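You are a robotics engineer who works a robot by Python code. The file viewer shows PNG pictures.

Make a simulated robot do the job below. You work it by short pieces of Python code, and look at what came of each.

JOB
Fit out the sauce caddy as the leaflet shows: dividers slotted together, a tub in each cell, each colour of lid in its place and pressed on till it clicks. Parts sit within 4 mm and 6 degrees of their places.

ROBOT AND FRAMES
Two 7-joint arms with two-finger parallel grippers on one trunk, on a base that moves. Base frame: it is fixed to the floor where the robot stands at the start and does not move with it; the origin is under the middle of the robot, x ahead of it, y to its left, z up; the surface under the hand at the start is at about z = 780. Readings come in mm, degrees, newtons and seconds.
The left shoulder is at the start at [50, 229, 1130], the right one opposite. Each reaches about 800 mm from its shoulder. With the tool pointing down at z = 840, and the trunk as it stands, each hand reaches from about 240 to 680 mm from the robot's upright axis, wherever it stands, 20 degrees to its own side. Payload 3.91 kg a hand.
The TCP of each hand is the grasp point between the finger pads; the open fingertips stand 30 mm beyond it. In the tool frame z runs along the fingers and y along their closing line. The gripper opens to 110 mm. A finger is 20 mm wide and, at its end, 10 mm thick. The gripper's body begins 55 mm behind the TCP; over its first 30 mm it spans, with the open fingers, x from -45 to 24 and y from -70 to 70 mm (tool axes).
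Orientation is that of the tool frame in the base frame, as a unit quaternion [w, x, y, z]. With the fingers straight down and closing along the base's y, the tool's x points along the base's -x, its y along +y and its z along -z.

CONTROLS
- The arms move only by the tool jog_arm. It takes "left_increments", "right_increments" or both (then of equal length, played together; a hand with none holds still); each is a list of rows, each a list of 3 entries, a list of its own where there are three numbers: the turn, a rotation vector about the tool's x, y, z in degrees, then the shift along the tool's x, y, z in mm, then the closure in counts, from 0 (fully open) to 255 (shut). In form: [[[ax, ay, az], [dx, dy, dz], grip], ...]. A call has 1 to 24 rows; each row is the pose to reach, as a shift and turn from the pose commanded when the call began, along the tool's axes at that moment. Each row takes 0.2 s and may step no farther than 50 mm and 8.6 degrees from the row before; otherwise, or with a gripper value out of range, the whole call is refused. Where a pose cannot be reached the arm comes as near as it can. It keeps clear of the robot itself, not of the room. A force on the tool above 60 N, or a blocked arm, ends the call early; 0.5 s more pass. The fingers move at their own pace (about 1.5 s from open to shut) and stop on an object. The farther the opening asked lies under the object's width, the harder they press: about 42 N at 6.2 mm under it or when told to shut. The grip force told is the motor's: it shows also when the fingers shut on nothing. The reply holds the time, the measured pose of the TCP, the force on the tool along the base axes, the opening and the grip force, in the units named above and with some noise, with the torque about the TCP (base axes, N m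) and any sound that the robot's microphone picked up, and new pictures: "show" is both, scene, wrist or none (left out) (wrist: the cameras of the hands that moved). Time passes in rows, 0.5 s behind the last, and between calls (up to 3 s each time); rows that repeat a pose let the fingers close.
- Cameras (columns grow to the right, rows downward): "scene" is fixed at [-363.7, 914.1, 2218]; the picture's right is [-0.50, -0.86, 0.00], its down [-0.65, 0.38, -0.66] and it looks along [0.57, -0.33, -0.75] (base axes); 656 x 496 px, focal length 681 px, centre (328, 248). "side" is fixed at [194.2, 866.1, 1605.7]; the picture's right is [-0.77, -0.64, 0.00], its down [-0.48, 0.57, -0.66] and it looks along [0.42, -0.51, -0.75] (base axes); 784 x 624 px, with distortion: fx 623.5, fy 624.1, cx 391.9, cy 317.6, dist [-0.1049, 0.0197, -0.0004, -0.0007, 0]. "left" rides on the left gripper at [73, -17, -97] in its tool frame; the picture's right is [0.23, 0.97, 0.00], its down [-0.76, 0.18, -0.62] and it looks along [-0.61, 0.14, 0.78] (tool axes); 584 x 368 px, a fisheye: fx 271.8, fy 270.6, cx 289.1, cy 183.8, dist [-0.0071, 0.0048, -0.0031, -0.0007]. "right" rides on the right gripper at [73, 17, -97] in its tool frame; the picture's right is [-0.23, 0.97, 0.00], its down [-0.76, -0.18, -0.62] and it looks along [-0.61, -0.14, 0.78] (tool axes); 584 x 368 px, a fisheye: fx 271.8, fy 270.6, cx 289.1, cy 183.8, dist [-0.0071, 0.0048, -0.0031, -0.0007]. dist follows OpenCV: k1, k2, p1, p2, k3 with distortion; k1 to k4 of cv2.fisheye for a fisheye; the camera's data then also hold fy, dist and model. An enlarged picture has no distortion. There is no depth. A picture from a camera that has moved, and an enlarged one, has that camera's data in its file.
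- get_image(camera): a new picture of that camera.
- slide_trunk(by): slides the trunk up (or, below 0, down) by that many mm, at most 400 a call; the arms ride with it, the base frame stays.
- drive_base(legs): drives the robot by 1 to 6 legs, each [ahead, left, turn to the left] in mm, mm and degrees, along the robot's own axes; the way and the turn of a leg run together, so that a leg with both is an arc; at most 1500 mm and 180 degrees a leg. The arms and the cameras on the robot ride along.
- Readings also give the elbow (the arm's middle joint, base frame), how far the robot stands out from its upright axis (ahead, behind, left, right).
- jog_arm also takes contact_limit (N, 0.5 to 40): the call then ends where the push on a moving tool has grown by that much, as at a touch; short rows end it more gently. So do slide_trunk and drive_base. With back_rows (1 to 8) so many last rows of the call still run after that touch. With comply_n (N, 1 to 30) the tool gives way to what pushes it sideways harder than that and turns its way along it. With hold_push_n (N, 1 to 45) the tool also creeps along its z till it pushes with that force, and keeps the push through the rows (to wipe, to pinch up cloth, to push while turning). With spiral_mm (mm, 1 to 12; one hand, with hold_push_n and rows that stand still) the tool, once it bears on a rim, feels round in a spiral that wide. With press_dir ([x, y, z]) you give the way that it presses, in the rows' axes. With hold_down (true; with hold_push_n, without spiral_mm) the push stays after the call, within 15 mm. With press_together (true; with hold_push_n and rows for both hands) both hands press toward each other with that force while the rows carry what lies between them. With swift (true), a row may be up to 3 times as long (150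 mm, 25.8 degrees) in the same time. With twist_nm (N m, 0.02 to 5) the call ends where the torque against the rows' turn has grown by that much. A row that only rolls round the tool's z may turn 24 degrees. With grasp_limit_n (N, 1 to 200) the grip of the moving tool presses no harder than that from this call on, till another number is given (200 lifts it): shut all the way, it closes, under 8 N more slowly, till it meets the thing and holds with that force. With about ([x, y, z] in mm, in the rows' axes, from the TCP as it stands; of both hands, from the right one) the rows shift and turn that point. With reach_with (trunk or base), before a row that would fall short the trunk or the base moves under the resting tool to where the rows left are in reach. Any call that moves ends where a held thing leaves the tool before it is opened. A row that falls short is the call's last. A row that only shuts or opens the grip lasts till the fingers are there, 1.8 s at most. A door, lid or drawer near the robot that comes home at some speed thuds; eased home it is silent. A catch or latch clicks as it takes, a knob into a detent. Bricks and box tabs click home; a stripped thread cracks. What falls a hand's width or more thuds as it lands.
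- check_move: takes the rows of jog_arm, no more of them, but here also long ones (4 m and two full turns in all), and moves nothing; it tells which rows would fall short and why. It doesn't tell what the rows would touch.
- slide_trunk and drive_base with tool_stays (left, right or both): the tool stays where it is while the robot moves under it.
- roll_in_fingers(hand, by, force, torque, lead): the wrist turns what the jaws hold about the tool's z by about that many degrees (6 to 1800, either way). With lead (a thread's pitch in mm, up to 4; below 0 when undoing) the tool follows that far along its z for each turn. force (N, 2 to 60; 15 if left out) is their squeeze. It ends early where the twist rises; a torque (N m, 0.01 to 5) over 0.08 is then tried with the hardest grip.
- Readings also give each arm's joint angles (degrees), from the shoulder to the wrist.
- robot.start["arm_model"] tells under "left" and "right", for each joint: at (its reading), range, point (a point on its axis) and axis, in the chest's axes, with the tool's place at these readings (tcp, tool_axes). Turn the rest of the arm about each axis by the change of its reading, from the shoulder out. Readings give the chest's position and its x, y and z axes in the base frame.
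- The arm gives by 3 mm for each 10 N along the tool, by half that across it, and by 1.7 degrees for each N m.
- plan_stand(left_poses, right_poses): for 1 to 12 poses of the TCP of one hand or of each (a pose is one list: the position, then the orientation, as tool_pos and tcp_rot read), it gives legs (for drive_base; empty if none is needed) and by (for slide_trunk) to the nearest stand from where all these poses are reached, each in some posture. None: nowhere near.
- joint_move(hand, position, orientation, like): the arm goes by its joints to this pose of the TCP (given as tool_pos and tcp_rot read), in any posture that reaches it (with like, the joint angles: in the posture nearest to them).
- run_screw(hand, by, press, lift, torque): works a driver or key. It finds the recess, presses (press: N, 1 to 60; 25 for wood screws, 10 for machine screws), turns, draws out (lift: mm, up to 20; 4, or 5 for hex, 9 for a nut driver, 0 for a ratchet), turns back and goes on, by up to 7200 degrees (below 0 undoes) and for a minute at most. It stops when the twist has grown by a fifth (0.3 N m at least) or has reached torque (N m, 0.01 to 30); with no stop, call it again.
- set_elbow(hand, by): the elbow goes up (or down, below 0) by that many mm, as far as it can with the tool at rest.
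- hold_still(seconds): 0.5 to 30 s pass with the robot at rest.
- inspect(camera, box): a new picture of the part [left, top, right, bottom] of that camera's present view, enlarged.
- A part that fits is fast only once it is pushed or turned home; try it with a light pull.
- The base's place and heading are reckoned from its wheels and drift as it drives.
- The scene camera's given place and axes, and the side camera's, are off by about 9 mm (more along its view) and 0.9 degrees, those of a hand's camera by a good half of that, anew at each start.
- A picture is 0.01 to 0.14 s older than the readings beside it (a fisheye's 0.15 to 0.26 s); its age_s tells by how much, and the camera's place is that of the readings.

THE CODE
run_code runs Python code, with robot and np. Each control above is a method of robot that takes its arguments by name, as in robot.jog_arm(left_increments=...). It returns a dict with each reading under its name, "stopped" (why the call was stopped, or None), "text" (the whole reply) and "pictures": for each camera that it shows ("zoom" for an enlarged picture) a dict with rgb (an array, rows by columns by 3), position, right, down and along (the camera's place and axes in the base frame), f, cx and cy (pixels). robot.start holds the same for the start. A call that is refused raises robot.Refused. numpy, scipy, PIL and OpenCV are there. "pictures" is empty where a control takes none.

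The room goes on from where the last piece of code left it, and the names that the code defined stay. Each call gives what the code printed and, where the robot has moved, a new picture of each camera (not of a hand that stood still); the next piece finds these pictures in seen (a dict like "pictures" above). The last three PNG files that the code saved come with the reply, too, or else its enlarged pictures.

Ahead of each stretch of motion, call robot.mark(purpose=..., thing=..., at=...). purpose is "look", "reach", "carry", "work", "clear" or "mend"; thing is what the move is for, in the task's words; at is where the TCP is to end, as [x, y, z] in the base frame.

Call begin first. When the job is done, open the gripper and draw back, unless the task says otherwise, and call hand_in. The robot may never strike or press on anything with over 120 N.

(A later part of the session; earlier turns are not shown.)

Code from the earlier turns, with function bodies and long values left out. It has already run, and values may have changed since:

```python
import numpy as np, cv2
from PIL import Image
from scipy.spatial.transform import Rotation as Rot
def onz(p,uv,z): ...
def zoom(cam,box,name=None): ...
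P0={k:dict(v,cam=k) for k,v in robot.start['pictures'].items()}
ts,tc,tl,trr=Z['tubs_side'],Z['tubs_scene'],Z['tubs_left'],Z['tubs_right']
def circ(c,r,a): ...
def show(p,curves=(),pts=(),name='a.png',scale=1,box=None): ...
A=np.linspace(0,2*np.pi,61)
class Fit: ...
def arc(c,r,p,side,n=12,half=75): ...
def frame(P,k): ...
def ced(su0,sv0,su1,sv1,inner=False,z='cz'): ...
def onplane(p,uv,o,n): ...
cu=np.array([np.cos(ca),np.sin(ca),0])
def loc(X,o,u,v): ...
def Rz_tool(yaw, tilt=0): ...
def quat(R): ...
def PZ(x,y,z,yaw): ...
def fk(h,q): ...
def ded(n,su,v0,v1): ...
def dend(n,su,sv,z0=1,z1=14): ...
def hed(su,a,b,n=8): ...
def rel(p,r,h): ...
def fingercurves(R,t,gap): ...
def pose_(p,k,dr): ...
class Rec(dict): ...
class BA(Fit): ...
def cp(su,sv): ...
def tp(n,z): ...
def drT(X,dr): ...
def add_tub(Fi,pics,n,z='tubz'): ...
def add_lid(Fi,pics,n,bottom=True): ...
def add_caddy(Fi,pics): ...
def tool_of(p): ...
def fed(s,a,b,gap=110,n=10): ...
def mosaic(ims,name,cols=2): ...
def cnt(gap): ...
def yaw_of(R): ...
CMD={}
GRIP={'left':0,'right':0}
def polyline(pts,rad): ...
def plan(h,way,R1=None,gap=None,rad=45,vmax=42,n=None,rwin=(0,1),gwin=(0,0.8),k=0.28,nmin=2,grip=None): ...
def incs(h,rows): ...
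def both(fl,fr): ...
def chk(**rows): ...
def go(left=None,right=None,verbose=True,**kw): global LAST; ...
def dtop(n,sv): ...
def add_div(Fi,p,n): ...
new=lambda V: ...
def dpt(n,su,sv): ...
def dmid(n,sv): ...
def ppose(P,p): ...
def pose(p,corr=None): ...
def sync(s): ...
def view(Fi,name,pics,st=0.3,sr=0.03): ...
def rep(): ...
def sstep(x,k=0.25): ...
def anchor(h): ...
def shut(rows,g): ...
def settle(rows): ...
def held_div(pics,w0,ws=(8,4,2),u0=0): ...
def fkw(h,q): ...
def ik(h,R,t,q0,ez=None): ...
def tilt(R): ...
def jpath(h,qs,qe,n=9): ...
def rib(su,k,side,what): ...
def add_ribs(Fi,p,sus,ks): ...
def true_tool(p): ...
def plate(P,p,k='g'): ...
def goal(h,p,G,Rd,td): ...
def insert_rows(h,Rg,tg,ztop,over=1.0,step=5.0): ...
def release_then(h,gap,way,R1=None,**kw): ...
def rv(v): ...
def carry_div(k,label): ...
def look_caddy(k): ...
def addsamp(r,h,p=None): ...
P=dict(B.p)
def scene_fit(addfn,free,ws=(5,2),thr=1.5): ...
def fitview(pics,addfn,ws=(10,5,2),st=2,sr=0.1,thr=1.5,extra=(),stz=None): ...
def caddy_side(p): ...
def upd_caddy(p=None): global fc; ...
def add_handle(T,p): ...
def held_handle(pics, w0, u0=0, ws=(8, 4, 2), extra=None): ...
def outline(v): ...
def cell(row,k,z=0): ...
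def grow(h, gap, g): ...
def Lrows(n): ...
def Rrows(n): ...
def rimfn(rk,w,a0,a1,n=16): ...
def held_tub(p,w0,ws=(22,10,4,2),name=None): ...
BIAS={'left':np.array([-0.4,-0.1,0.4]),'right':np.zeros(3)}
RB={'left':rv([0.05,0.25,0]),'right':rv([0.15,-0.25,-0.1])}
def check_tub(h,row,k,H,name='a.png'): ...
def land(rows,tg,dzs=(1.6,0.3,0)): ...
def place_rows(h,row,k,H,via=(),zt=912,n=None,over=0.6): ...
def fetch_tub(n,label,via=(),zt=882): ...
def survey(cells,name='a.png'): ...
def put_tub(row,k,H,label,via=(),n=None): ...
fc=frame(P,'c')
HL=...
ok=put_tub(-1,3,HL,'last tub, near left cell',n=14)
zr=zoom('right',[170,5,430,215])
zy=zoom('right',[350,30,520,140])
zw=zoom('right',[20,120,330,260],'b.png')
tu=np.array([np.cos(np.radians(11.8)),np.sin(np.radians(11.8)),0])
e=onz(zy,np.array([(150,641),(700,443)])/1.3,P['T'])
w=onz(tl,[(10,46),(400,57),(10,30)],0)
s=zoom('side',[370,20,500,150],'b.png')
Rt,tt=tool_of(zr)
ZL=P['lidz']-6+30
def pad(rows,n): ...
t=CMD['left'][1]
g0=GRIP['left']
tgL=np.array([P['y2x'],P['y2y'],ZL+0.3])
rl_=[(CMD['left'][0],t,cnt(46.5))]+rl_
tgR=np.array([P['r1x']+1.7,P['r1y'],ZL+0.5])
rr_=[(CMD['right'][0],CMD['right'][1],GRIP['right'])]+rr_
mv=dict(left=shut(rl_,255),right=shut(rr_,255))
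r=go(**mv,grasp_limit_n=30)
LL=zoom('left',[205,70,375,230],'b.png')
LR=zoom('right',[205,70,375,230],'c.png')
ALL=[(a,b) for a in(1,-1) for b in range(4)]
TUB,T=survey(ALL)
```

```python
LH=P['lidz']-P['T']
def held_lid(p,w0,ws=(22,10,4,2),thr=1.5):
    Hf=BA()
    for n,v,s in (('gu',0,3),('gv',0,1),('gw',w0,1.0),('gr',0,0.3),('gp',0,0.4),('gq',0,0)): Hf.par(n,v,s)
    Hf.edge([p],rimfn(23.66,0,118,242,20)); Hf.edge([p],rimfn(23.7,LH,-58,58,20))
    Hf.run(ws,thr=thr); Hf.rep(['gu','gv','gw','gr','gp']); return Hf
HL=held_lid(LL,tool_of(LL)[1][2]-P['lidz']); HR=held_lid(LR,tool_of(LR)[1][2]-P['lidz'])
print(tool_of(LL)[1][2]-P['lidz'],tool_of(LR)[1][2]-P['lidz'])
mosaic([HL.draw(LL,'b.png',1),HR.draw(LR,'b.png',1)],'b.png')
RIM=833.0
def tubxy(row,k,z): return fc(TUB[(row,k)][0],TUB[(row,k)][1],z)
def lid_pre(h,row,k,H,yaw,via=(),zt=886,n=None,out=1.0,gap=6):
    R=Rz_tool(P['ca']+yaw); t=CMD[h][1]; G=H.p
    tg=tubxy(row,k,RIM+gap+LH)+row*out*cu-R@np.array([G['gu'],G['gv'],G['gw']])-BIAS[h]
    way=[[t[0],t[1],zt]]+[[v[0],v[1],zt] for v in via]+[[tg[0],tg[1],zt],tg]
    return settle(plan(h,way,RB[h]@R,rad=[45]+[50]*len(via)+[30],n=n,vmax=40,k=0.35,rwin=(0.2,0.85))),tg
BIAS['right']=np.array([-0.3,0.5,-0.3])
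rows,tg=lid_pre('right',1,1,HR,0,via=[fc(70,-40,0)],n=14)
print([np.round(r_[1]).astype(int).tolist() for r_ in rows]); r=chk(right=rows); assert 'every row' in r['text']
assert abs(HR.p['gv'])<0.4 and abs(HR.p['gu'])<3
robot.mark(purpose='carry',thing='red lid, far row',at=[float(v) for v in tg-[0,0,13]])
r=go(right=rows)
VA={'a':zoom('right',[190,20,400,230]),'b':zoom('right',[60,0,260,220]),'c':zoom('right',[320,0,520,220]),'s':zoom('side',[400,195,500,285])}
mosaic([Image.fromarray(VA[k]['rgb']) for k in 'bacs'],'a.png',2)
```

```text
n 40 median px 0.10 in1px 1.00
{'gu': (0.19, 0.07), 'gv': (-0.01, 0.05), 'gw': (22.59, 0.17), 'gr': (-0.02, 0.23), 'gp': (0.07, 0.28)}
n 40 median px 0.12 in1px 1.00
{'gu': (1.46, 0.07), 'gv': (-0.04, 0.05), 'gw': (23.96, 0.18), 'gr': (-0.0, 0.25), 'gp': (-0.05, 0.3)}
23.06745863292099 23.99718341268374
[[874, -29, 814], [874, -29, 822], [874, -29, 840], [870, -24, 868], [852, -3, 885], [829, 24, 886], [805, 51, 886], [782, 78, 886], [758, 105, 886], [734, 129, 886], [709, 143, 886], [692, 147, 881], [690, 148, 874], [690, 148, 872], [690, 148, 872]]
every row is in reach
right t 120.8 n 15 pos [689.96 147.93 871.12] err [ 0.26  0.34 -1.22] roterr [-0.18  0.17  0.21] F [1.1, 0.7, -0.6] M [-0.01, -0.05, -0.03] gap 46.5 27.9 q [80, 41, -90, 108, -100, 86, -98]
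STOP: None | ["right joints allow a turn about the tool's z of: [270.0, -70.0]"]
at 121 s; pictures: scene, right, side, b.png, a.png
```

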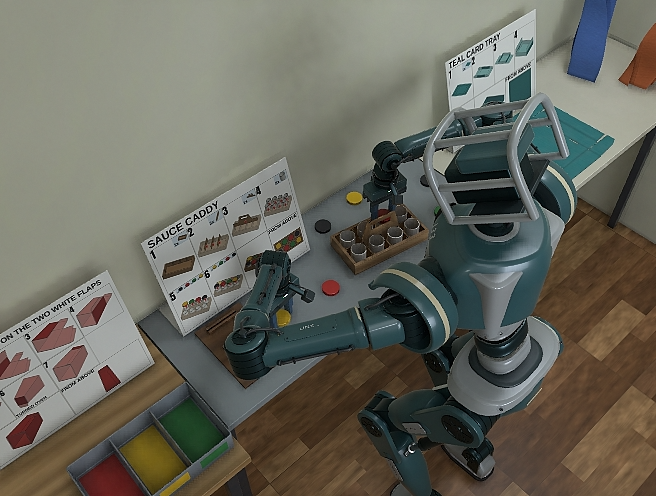

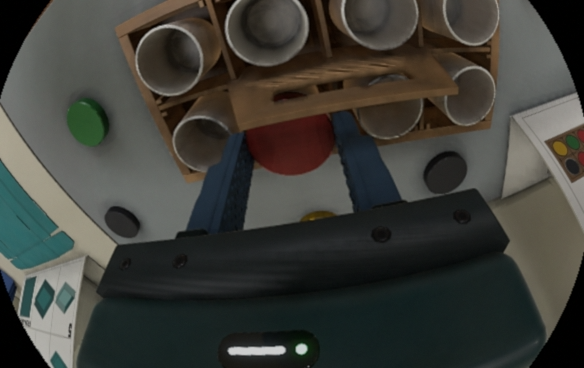

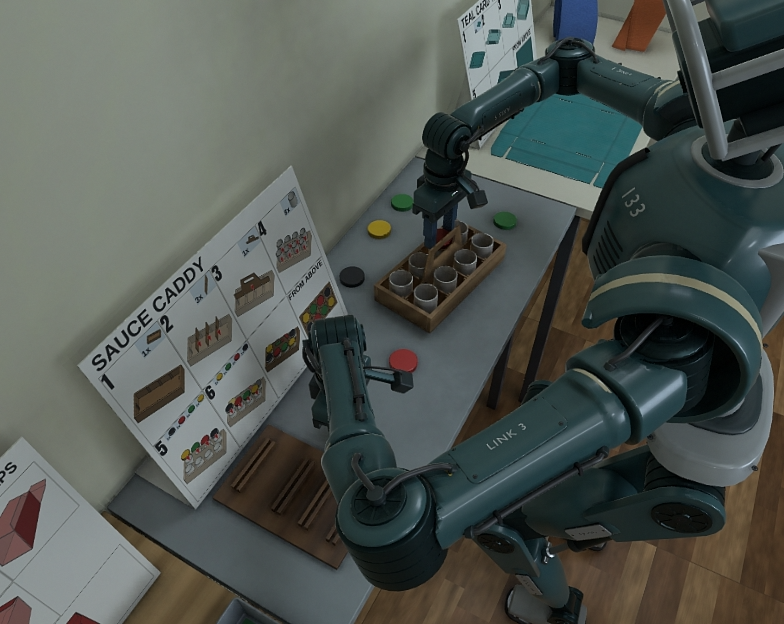

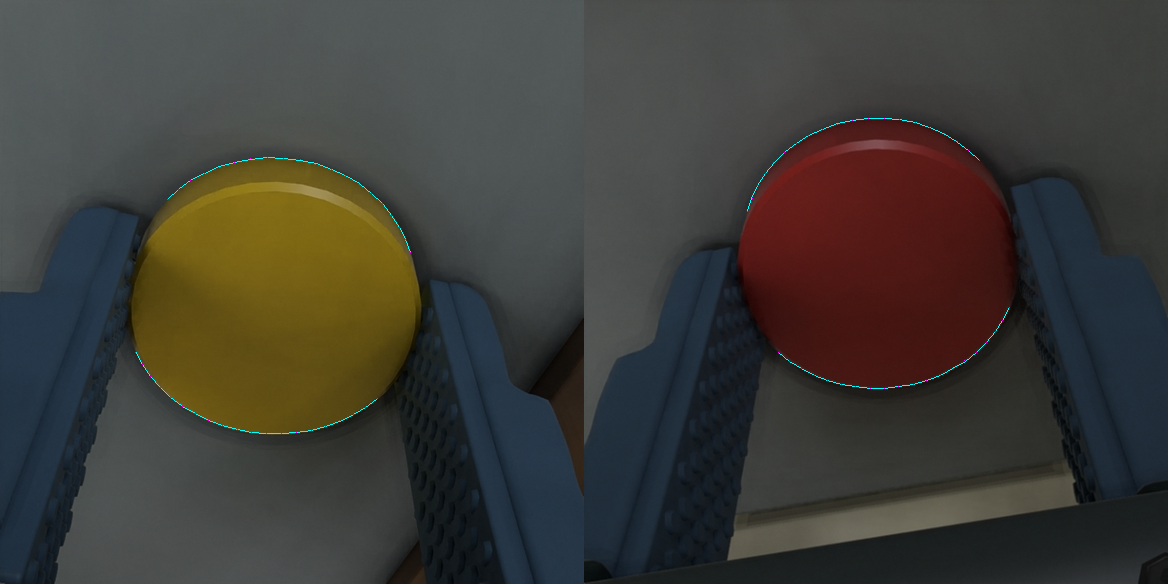

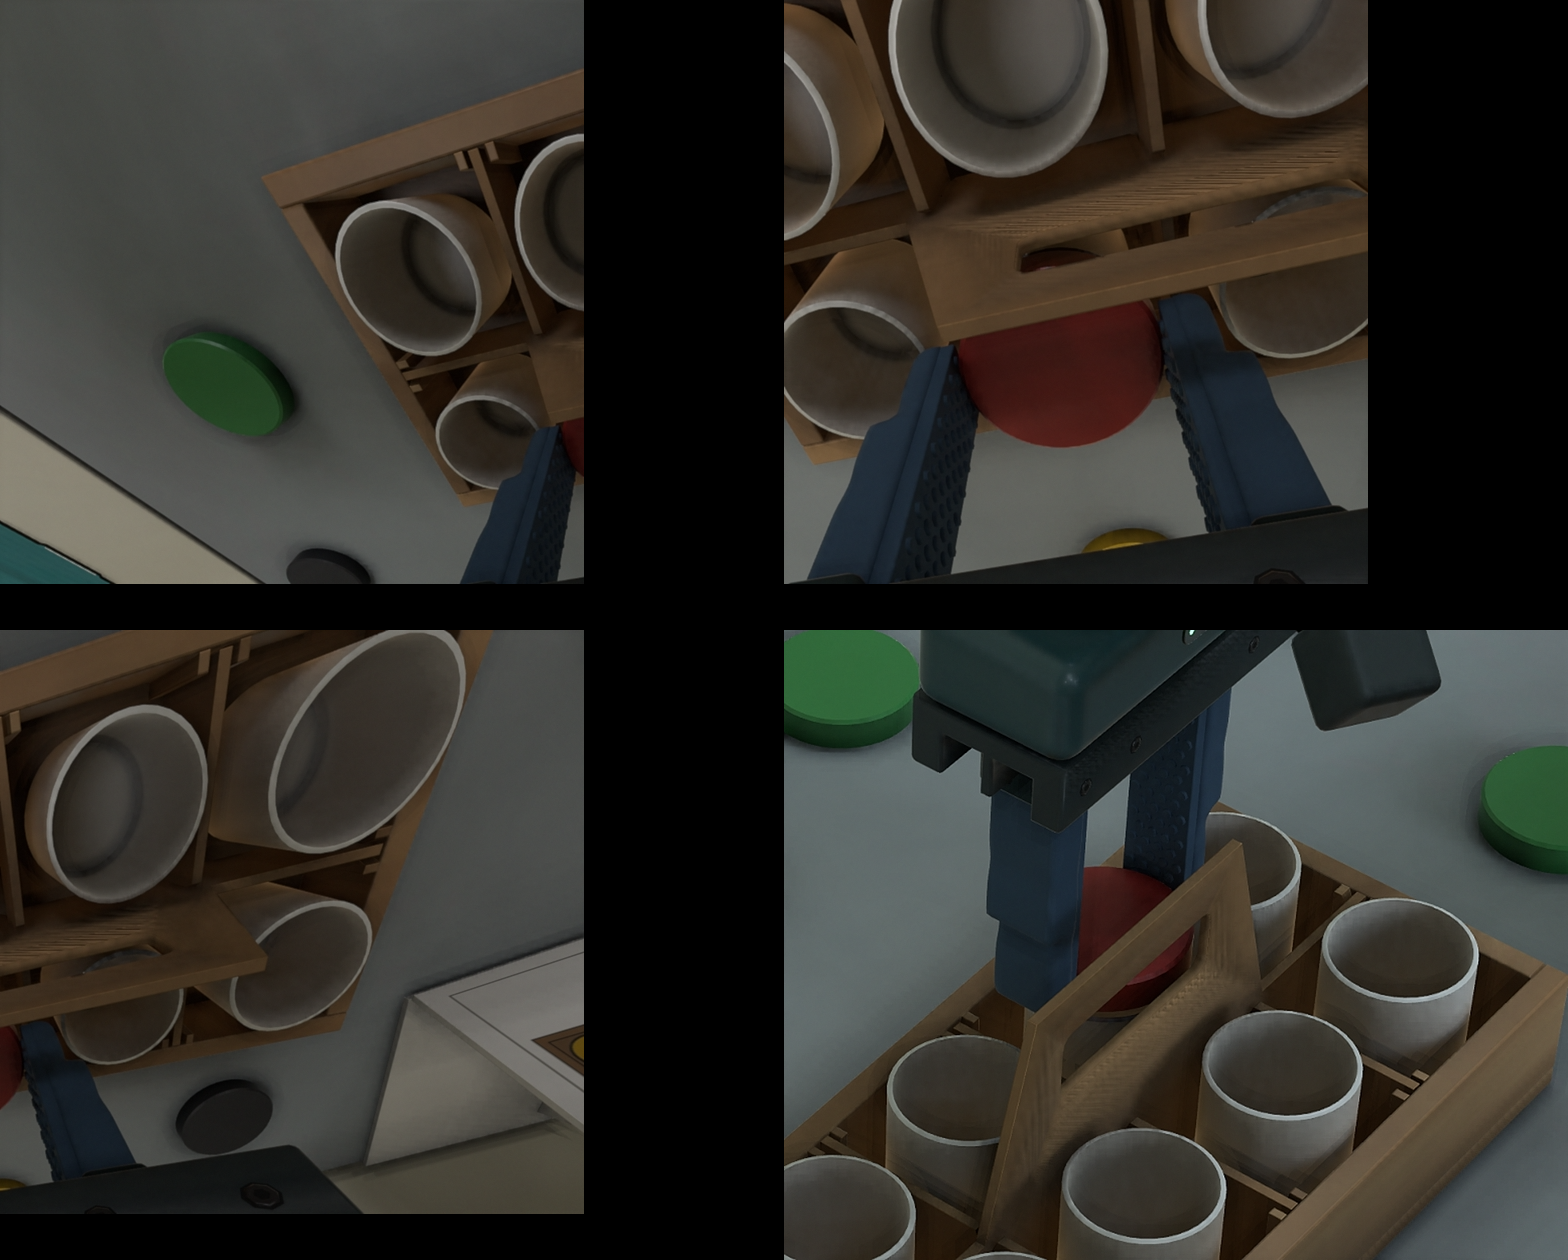

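```python
LIDDED={}
def settubs():
    for (row,k) in TUB:
        c=tubxy(row,k,0); P[f'q{row}{k}x'],P[f'q{row}{k}y']=float(c[0]),float(c[1])
    P['rim']=RIM
def lid_view(h,row,k,H,V=None,skip=()):
    settubs()
    V=V or {'a':zoom(h,[190,20,400,230]),'b':zoom(h,[60,0,260,220]),'c':zoom(h,[320,0,520,220])}
    pics=[V[q] for q in 'abc']
    def add(T):
        add_caddy(T,pics)
        for (r_,k_) in TUB:
            if (r_,k_) not in LIDDED and (r_,k_) not in skip:
                if (r_,k_)!=(row,k): add_tub(T,pics,f'q{r_}{k_}','rim')
    T=fitview(pics,add,ws=(8,4,2),thr=2); a=V['a']
    o=plate(H.p,a)(0,0,LH); tb=tubxy(row,k,RIM); tt=true_tool(a)[1]
    print('lid bottom - rim',o-tb,'| true-cmd',tt-CMD[h][1],'| read-cmd',tool_of(a)[1]-CMD[h][1],'tilt',np.degrees(Rot.from_matrix(true_tool(a)[0]@Rz_tool(yaw_of(true_tool(a)[0])).T).as_rotvec()))
    ims=[T.draw(V[q],'a.png',1) for q in 'bac']; pl=plate(H.p,a)
    lidc=lambda w:np.array([pl(23.7*np.cos(x),23.7*np.sin(x),w) for x in A])
    ims.append(show(a,[lidc(0),lidc(LH),circ(tb,21,A)])); mosaic(ims,'a.png',2)
    return V,o-tb,lidc
VA,d,lidc=lid_view('right',1,1,HR,VA)
show(VA['s'],[lidc(0),lidc(LH),circ(tubxy(1,1,RIM),21,A)],name='b.png',scale=2,box=(200,180,520,450))
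```

```text
n 331 median px 0.25 in1px 0.91
view [-1.18 -0.12  1.92  0.1  -0.13 -0.1 ] sd [0.11 0.08 0.05]
lid bottom - rim [ 0.7  -0.15  7.13] | true-cmd [-0.73  0.29  0.84] | read-cmd [ 0.26  0.34 -1.22] tilt [ 0.07 -0.21  0.  ]
at 121 s; pictures: a.png, b.png
```

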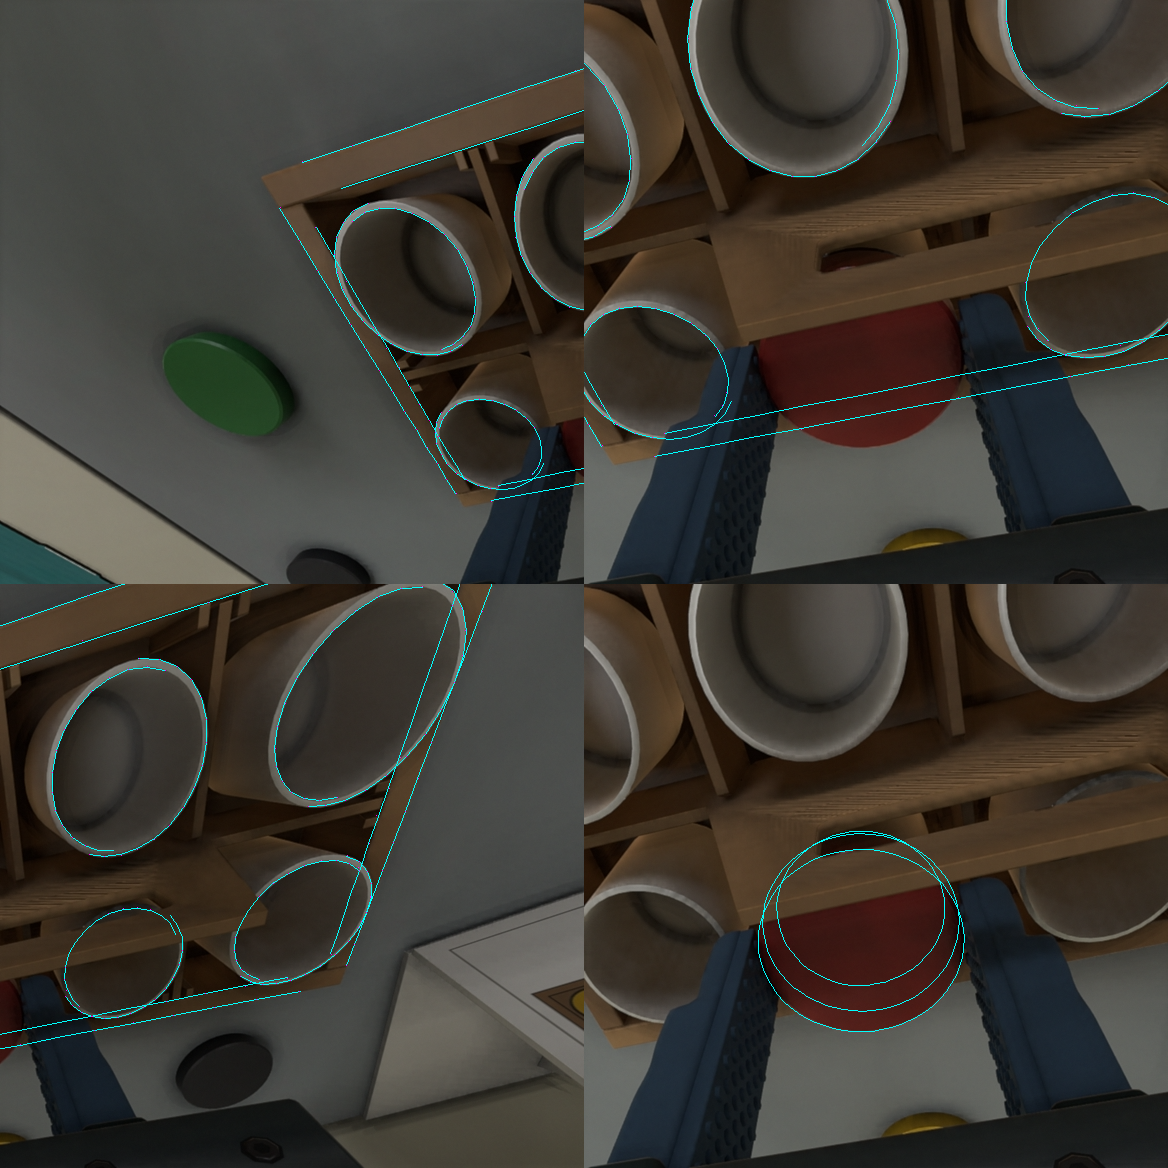

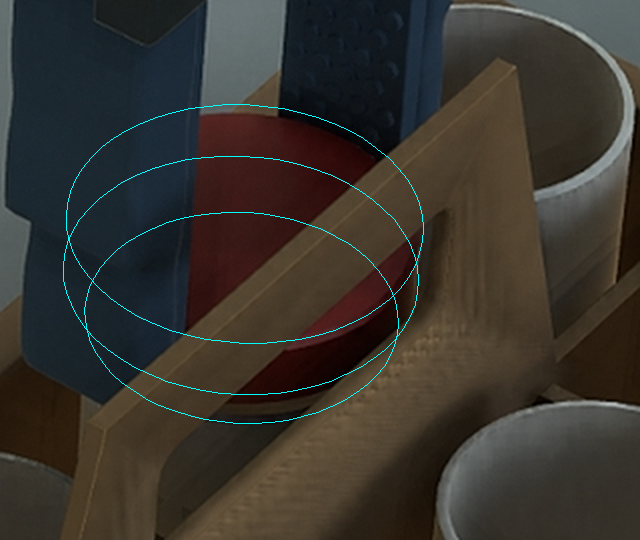

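```python
def seat_rows(h,dxy,depth=17,step=2.2):
    R,t=CMD[h]; d=np.array([dxy[0],dxy[1],0.]); rows=[(R,t+d-[0,0,0.8],GRIP[h])]
    for z in np.arange(2.4,depth+0.1,step): rows.append((R,t+d-[0,0,z],GRIP[h]))
    return rows
robot.mark(purpose='carry',thing='red lid, far row',at=[float(v) for v in CMD['right'][1]-[0.9,0,13]])
cmd0=CMD['right'][1].copy()
r=go(right=seat_rows('right',(-0.9,0.15)),contact_limit=4); print(r['text'])
VA,d,lidc=lid_view('right',1,1,HR); s=zoom('side',[400,195,500,285])
show(s,[lidc(0),lidc(LH),circ(tubxy(1,1,RIM),21,A)],name='b.png',scale=2,box=(200,180,520,450))
```

```text
right t 123.2 n 8 pos [687.86 147.43 859.16] err [-0.95 -0.31  2.42] roterr [-0.07  0.11  0.22] F [-0.6, 0.1, 0.9] M [-0.01, 0.01, 0.04] gap 46.5 27.6 q [79, 41, -91, 108, -101, 84, -98]
STOP: stopped in row 8 (right hand): the force on the tool changed by as much as was asked; the commanded pose now lies on the row's line, as far along as the tool got | ["right joints allow a turn about the tool's z of: [280.0, -70.0]", 'heard: snap', "stopped in row 8 (right hand): the force on the tool changed by as much as was asked; the commanded pose now lies on the row's line, as far along as the tool got"]
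t: 123.2
left_tool_pos: [568.9, 531.2, 811.7]
left_tcp_rot: [0.001, -0.183, 0.983, -0.001]
left_wrist_force: [0.1, -0.3, 0.8]
left_wrist_torque: [-0.01, 0.02, 0.0]
left_finger_gap: 46.3
left_finger_force: 25.0
left_joint angles: [75.6, 57.5, -96.9, 109.7, 75.8, -74.8, 60.5]
left_elbow: [335.2, 699.9, 1084.1]
right_tool_pos: [688.5, 148.2, 860.0]
right_tcp_rot: [0.002, -0.01, 1.0, 0.001]
right_wrist_force: [-0.6, 0.1, 0.9]
right_wrist_torque: [-0.01, 0.01, 0.04]
right_finger_gap: 46.5
right_finger_force: 27.6
right_joint angles: [78.6, 40.6, -91.2, 108.0, -101.2, 84.3, -98.0]
right_elbow: [633.0, -145.6, 1083.8]
right joints allow a turn about the tool's z of: [280.0, -70.0]
trunk travel left (down, up): [-352.0, 151.0]
robot x, y, heading: [243.5, 177.3, 14.9]
stands out: [471.0, 295.0, 544.0, 474.0]
chest position: [240.3, 178.4, 1133.0]
chest axes: [[0.965, 0.2621, 0.0], [-0.2621, 0.965, 0.0], [0.0, 0.0, 1.0]]
heard: snap
stopped in row 8 (right hand): the force on the tool changed by as much as was asked; the commanded pose now lies on the row's line, as far along as the tool got
n 306 median px 0.29 in1px 0.91
view [-0.18  0.55  0.58  0.03 -0.1  -0.07] sd [0.1  0.07 0.04]
lid bottom - rim [-0.41 -0.05 -6.18] | true-cmd [-0.01  0.52  0.71] | read-cmd [0. 0. 0.] tilt [ 0.11 -0.24  0.  ]
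at 123 s; pictures: scene, right, side, a.png, b.png
```

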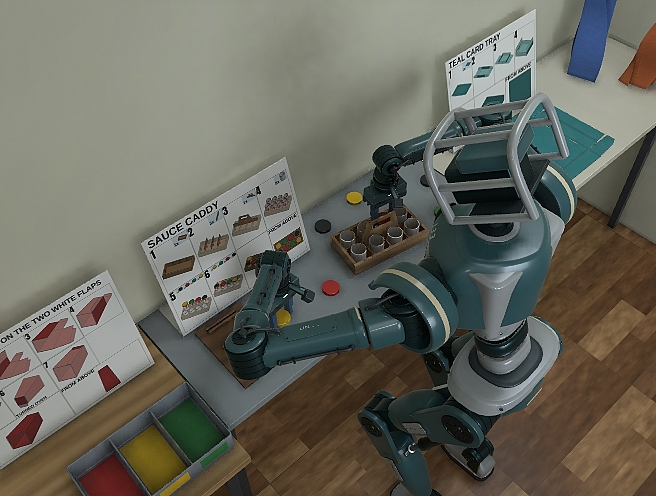

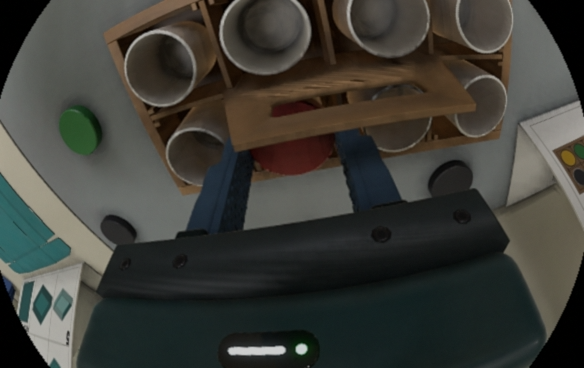

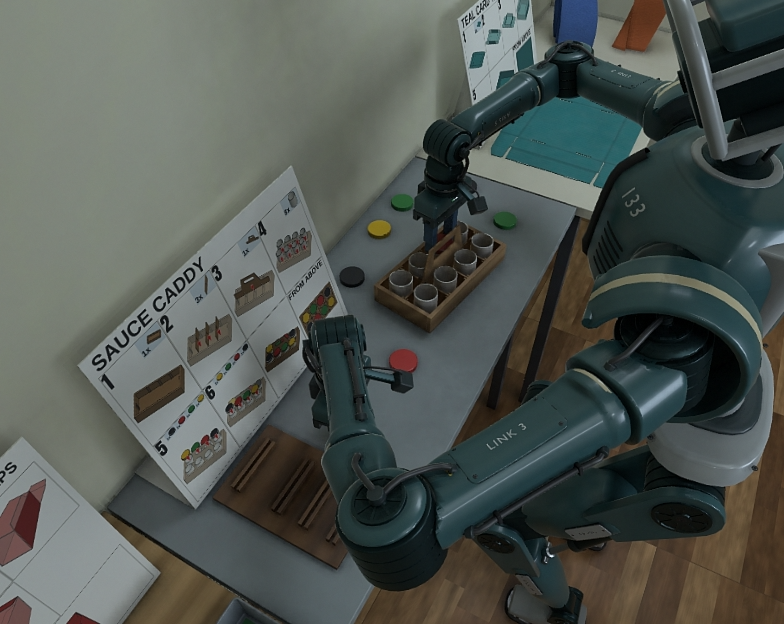

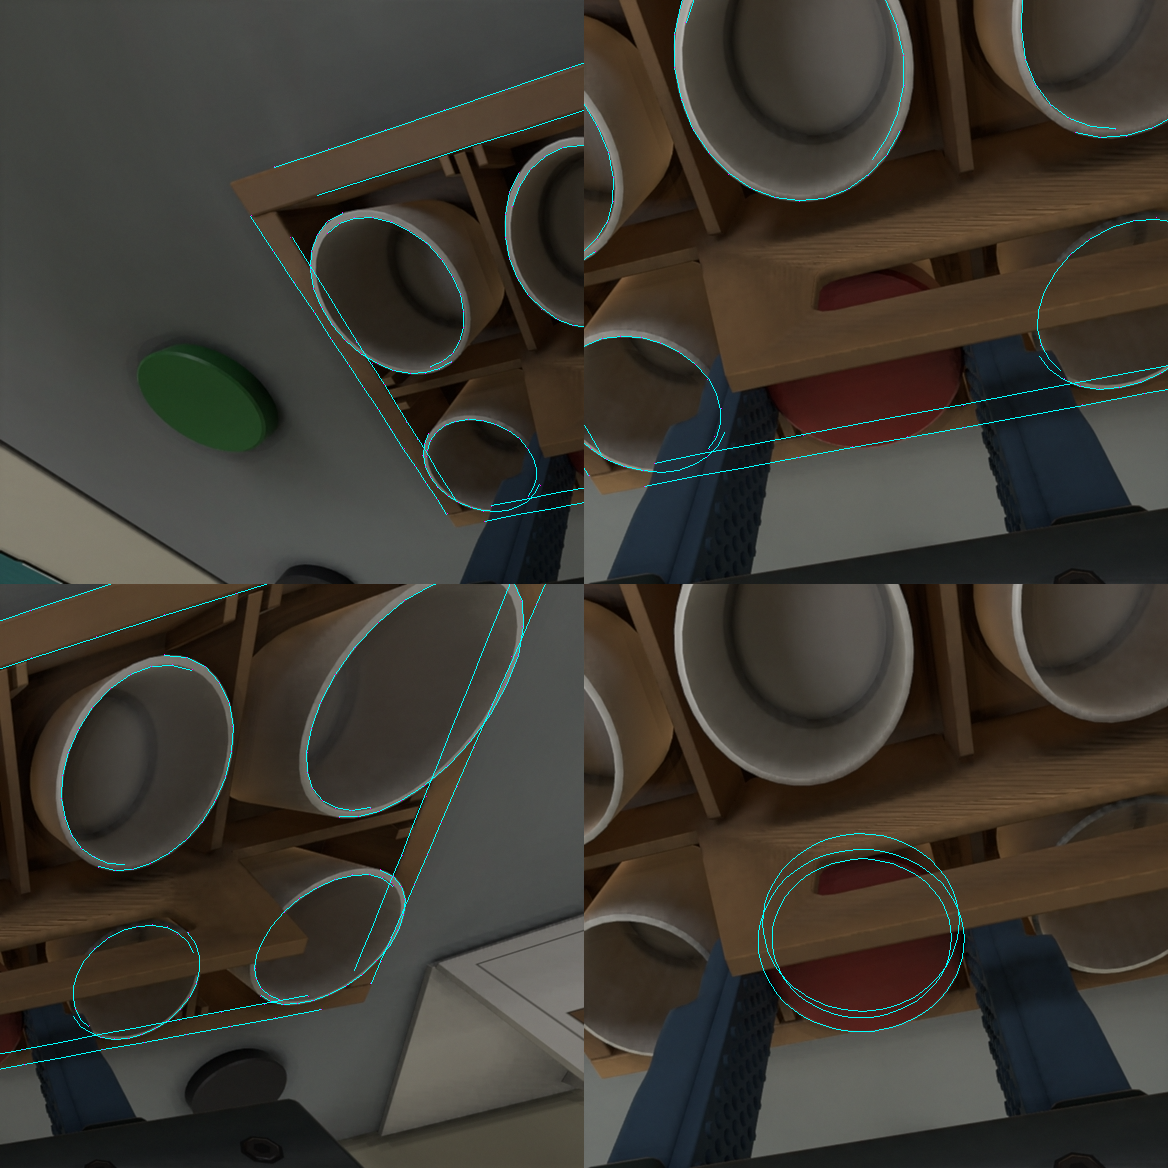

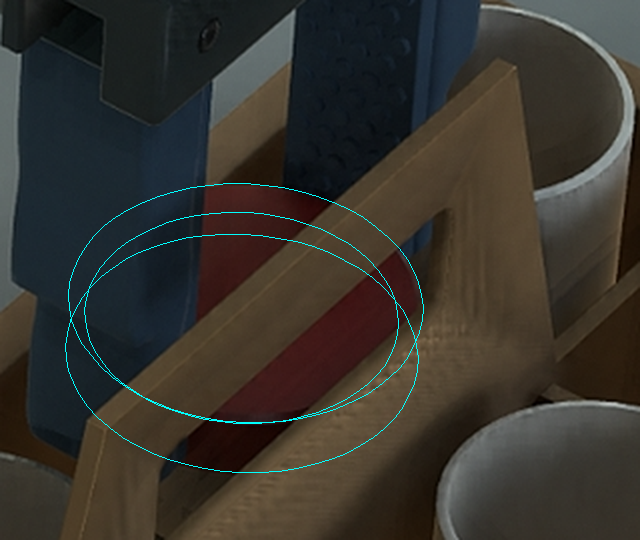

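```python
R,t=CMD['right']; t=t.copy()
robot.mark(purpose='work',thing='press the red lid home',at=[float(v) for v in t-[0,0,1]])
r=go(right=[(R,t-[0,0,z],255) for z in (2,4,4.5,4.5)])
VA,d,lidc=lid_view('right',1,1,HR); a=VA['a']
Hx=BA()
for n in ('gu','gv','gw','gr','gp','gq'): Hx.par(n,HR.p[n],0.6 if n=='gw' else 0)
Hx.edge([a],rimfn(23.66,0,130,230,20)); Hx.run((4,2)); Hx.rep(['gw']); print(HR.p['gw'])
```

```text
right t 124.0 n 4 pos [687.8  147.77 858.87] err [-0.06  0.34  4.22] roterr [-0.11  0.03  0.22] F [-1.2, -1.7, 10.7] M [-0.08, 0.11, 0.02] gap 46.5 28.6 q [78, 40, -91, 108, -101, 84, -98]
STOP: None | ["right joints allow a turn about the tool's z of: [280.0, -70.0]"]
n 299 median px 0.27 in1px 0.93
view [-0.18  0.42  0.59  0.04 -0.11 -0.07] sd [0.09 0.07 0.04]
lid bottom - rim [-0.42  0.14 -6.46] | true-cmd [-0.06  0.74  4.93] | read-cmd [-0.06  0.34  4.22] tilt [ 0.08 -0.33  0.  ]
n 19 median px 0.37 in1px 0.89
{'gw': (24.51, 0.08)}
23.95707418769337
at 124 s; pictures: scene, side, a.png
```

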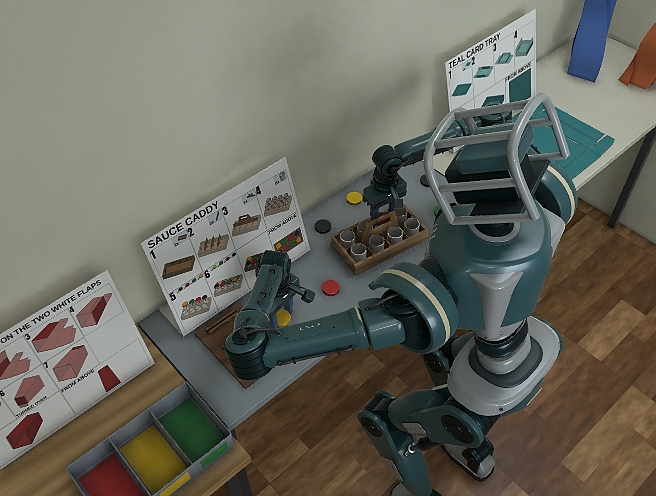

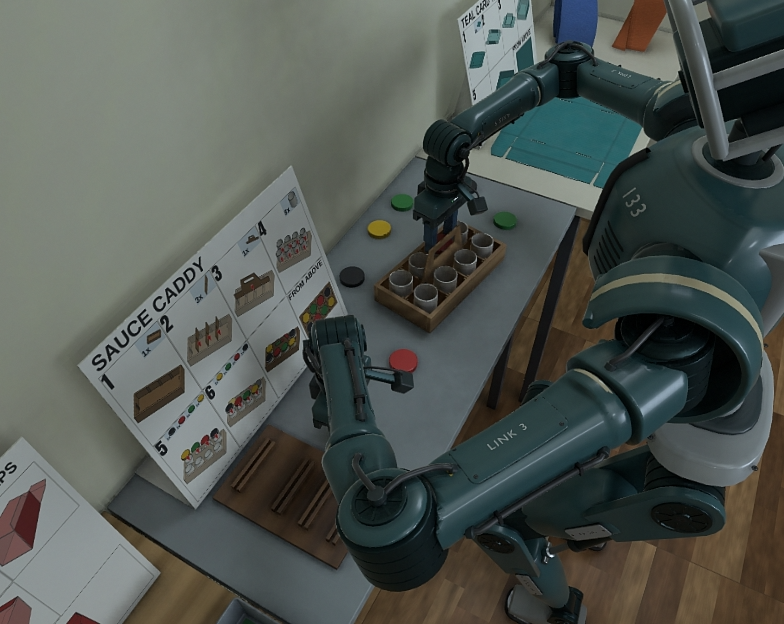

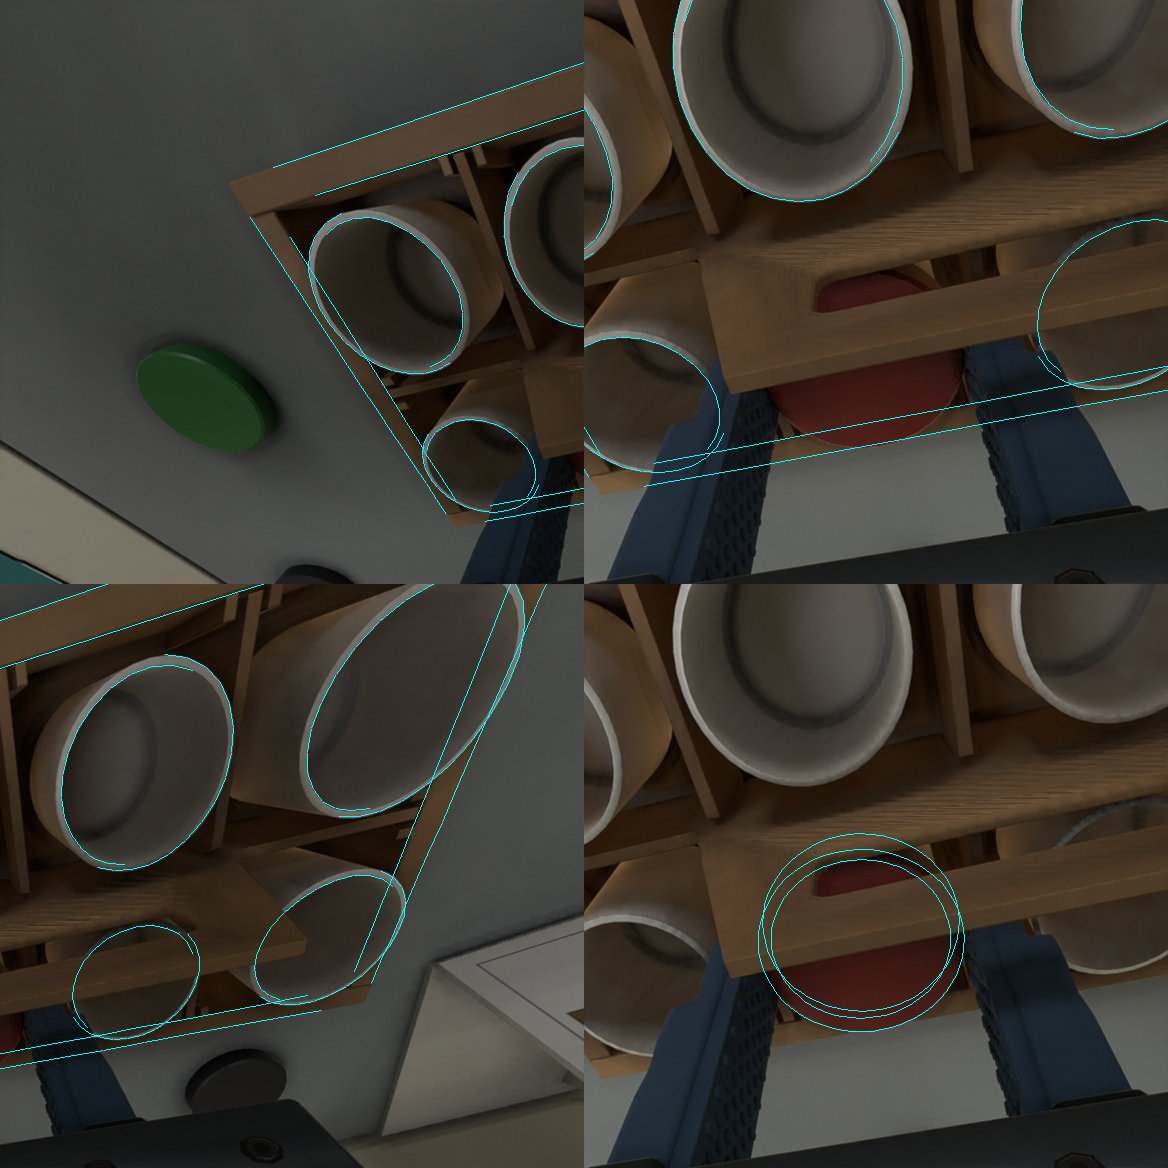

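```python
CMD['right']=(CMD['right'][0],CMD['right'][1]+[0.95,0.3,0]); LIDDED[(1,1)]='red'
def lid_fetch_rows(h,n,yaw,unload,via=(),gap0=50,zt=880,bias=(0,0,0),nn=None,rwin=(0.25,0.85)):
    R0,t0=CMD[h]; t1=t0+[0,0,unload]; g=cnt(gap0); tg=np.array([P[n+'x'],P[n+'y'],ZL])-np.array(bias)
    pre=[(R0,t1,GRIP[h]),(R0,t1,g),(R0,t1+[0,0,3],g)]
    keep=CMD[h],GRIP[h]; CMD[h]=(R0,t1+[0,0,3]); GRIP[h]=g
    rows=plan(h,[[t0[0],t0[1],zt]]+[[v[0],v[1],zt] for v in via]+[[tg[0],tg[1],zt-15],tg],RB[h]@Rz_tool(yaw),gap=60,gwin=(0.35,0.6),rwin=rwin,rad=[10]+[50]*len(via)+[35],vmax=40,k=0.33,n=nn)
    CMD[h],GRIP[h]=keep
    return shut(pre+rows,255),tg
def lid_in_hand(h,name='b.png',thr=1.5):
    a=zoom(h,[205,70,375,230]); H=held_lid(a,tool_of(a)[1][2]-P['lidz'],thr=thr); H.draw(a,name,1); return H
rows,tg=lid_fetch_rows('right','g1',11.8,4.0,bias=(-0.2,0,-0.3),nn=12)
print([np.round(r_[1]).astype(int).tolist() for r_ in rows]); r=chk(right=rows); assert 'every row' in r['text']
robot.mark(purpose='reach',thing='green lid for the far row',at=[float(v) for v in tg])
r=go(right=rows); HR=lid_in_hand('right')
def survey2(name='a.png'):
    p=zoom('side',[365,195,515,335]); q=zoom('scene',[325,185,440,285]); settubs(); P['lz']=RIM-7+LH
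    old=(P['cx'],P['cy'],P['ca']); upd_caddy(p)
    if np.hypot(P['cx']-old[0],P['cy']-old[1])<0.25 and abs(P['ca']-old[2])<0.12:
        P['cx'],P['cy'],P['ca']=old; globals()['fc']=frame(P,'c')
    settubs(); fr={f'q{row}{k}{a}':3 for row,k in ALL for a in 'xy'}
    for c in LIDDED: P[f'z{c[0]}{c[1]}']=P['lz']; fr[f'z{c[0]}{c[1]}']=0.05
    def add(T):
        for row,k in ALL:
            n=f'q{row}{k}'
            if (row,k) in LIDDED:
                zk=f'z{row}{k}'
                T.edge([p,q],lambda P,p,n=n,zk=zk:arc([P[n+'x'],P[n+'y'],P[zk]+0.3],23.5,p,'far',22,95))
                T.edge([p,q],lambda P,p,n=n,zk=zk:arc([P[n+'x'],P[n+'y'],P[zk]-LH],23.7,p,'near',16,75))
            else: add_tub(T,[p,q],n,'rim')
    T=scene_fit(add,fr,ws=(6,3,1.5),thr=2.5); ca=np.radians(P['ca']); out={}
    for row,k in ALL:
        n=f'q{row}{k}'; d=np.array([T.p[n+'x']-P['cx'],T.p[n+'y']-P['cy']]); u,v=d[0]*np.cos(ca)+d[1]*np.sin(ca),-d[0]*np.sin(ca)+d[1]*np.cos(ca); out[(row,k)]=(u,v)
        print((row,k),LIDDED.get((row,k),''),'du %.1f dv %.1f'%(u-row*28.5,v-[-85.7,-28.6,28.6,85.7][k]),'sd %.2f'%max(T.sd[n+'x'],T.sd[n+'y']),end=' | ')
    print(); mosaic([T.draw(p,name,1),T.draw(q,name,1)],name); return out
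TUB=survey2()
```

```text
[[689, 148, 859], [689, 148, 859], [689, 148, 862], [689, 148, 863], [689, 148, 873], [705, 139, 879], [731, 124, 876], [758, 109, 874], [784, 94, 871], [811, 79, 869], [838, 64, 865], [855, 54, 845], [857, 53, 824], [857, 53, 814], [857, 53, 812], [857, 53, 812]]
every row is in reach
right t 128.1 n 16 pos [857.02  51.67 812.57] err [-0.21 -1.12  0.16] roterr [-0.08  0.27  0.07] F [0.9, 0.8, 0.8] M [-0.01, 0.0, 0.01] gap 46.4 26.5 q [76, 39, -90, 67, -97, 78, -147]
STOP: None | ["right joints allow a turn about the tool's z of: [320.0, -20.0]"]
n 38 median px 0.10 in1px 0.97
{'gu': (-0.41, 0.07), 'gv': (-0.06, 0.06), 'gw': (23.72, 0.19), 'gr': (0.01, 0.25), 'gp': (-0.1, 0.31)}
n 99 median px 0.24 in1px 0.93
caddy [658.02 177.75   1.04] moved [-0.96 -0.65 -0.08]
n 446 median px 0.14 in1px 0.98
(1, 0)  du 1.0 dv -5.0 sd 0.12 | (1, 1) red du 0.1 dv -1.9 sd 0.10 | (1, 2)  du 0.2 dv 1.2 sd 0.10 | (1, 3)  du -0.7 dv 1.5 sd 0.07 | (-1, 0)  du -0.5 dv -0.8 sd 0.08 | (-1, 1)  du -1.5 dv -0.9 sd 0.07 | (-1, 2)  du 0.5 dv 0.9 sd 0.07 | (-1, 3)  du 1.0 dv 1.5 sd 0.07 |
at 128 s; pictures: scene, right, side, b.png, a.png
```

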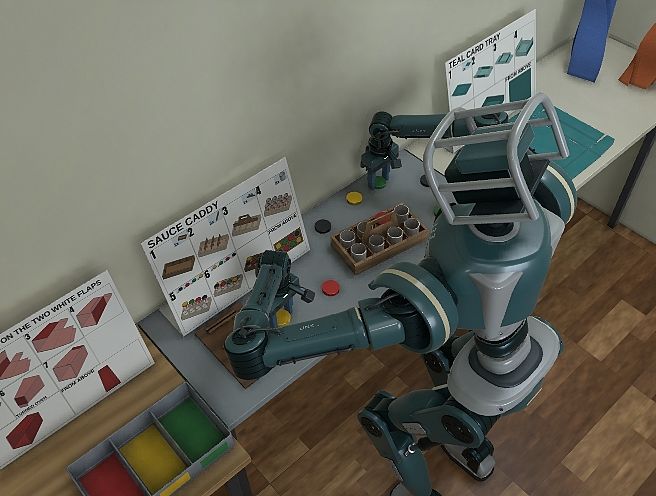

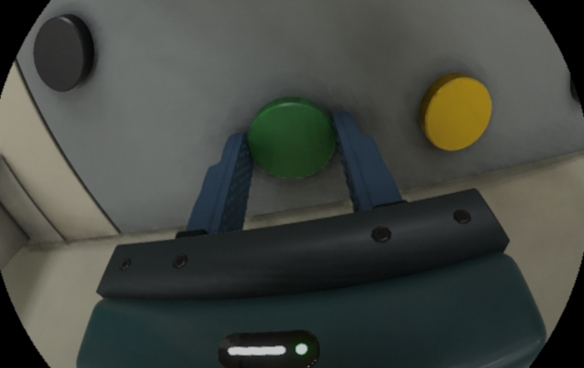

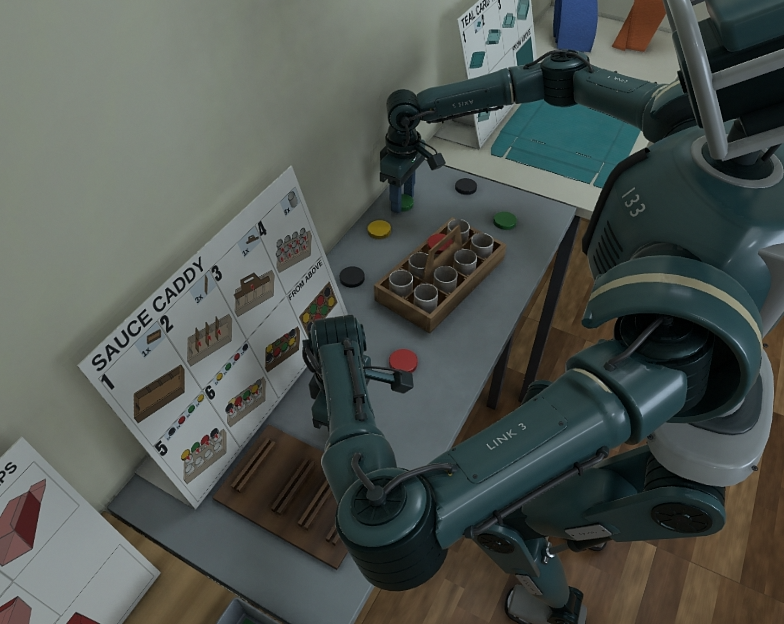

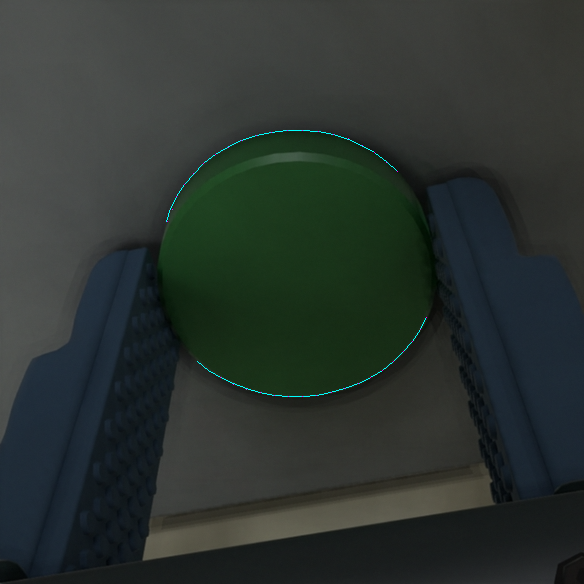

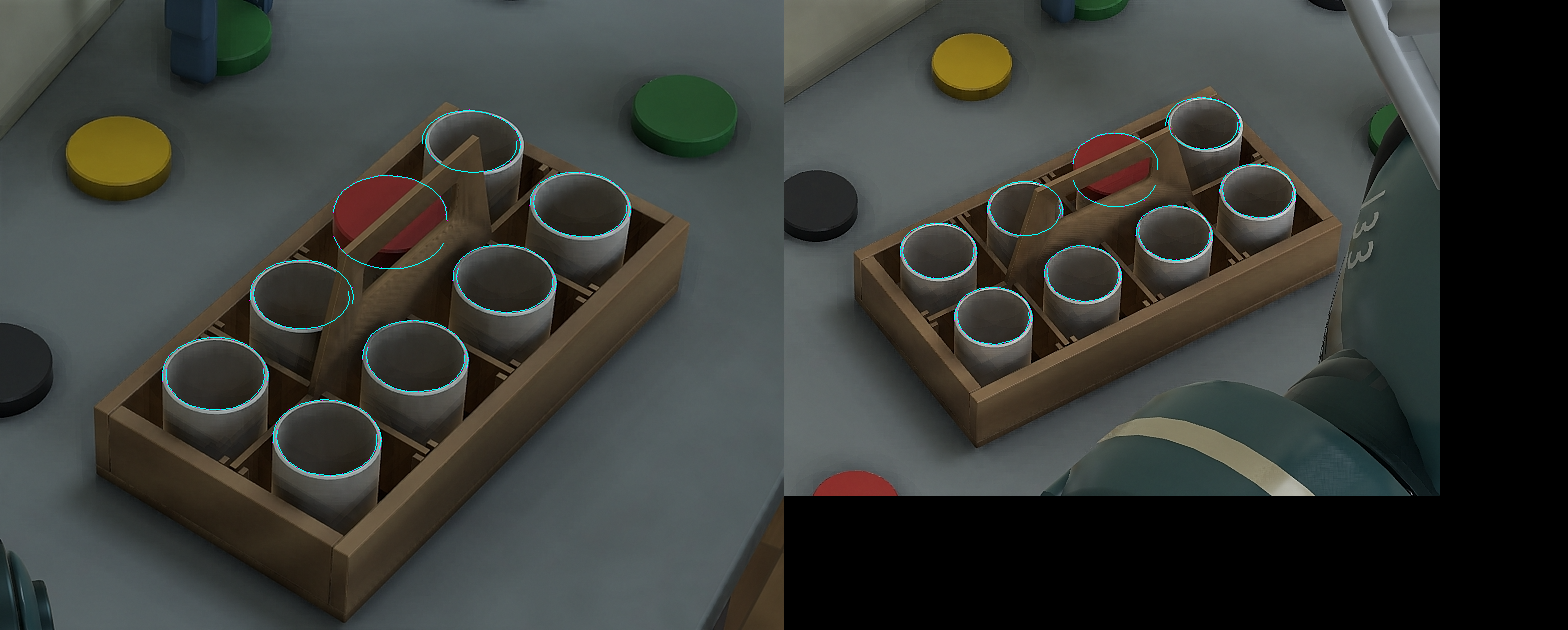

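```python
BIAS['right']=np.array([-0.6,0.4,0.0])
rows,tg=lid_pre('right',1,2,HR,0,via=[fc(70,18,0)],n=13,out=0.6,gap=5.5)
print([np.round(r_[1]).astype(int).tolist() for r_ in rows]); r=chk(right=rows); assert 'every row' in r['text']
robot.mark(purpose='carry',thing='green lid, far row',at=[float(v) for v in tg-[0,0,12.5]])
r=go(right=rows,grasp_limit_n=200)
VA,d,lidc=lid_view('right',1,2,HR); s=zoom('side',[385,210,485,300])
show(s,[lidc(0),lidc(LH),circ(tubxy(1,2,RIM),21,A)],name='b.png',scale=2,box=(150,180,520,500))
```

```text
[[857, 53, 814], [857, 53, 823], [857, 53, 843], [851, 59, 872], [831, 82, 886], [807, 109, 886], [783, 135, 886], [760, 161, 886], [735, 186, 886], [709, 202, 886], [690, 207, 881], [687, 208, 873], [687, 208, 871], [687, 208, 871]]
every row is in reach
right t 131.1 n 14 pos [686.52 207.53 869.67] err [-0.47 -0.31 -1.63] roterr [ 0.02 -0.07  0.02] F [-0.1, -0.1, -0.5] M [-0.01, 0.01, -0.01] gap 46.3 41.3 q [79, 30, -90, 101, -101, 86, -94]
STOP: None | ["right joints allow a turn about the tool's z of: [280.0, -70.0]"]
n 293 median px 0.29 in1px 0.92
view [-1.35  1.01  1.53 -0.02 -0.16 -0.09] sd [0.12 0.08 0.05]
lid bottom - rim [-0.08  0.25  5.61] | true-cmd [-1.57  0.56  0.11] | read-cmd [-0.47 -0.31 -1.63] tilt [ 0.15 -0.48  0.  ]
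at 131 s; pictures: scene, right, side, a.png, b.png
```

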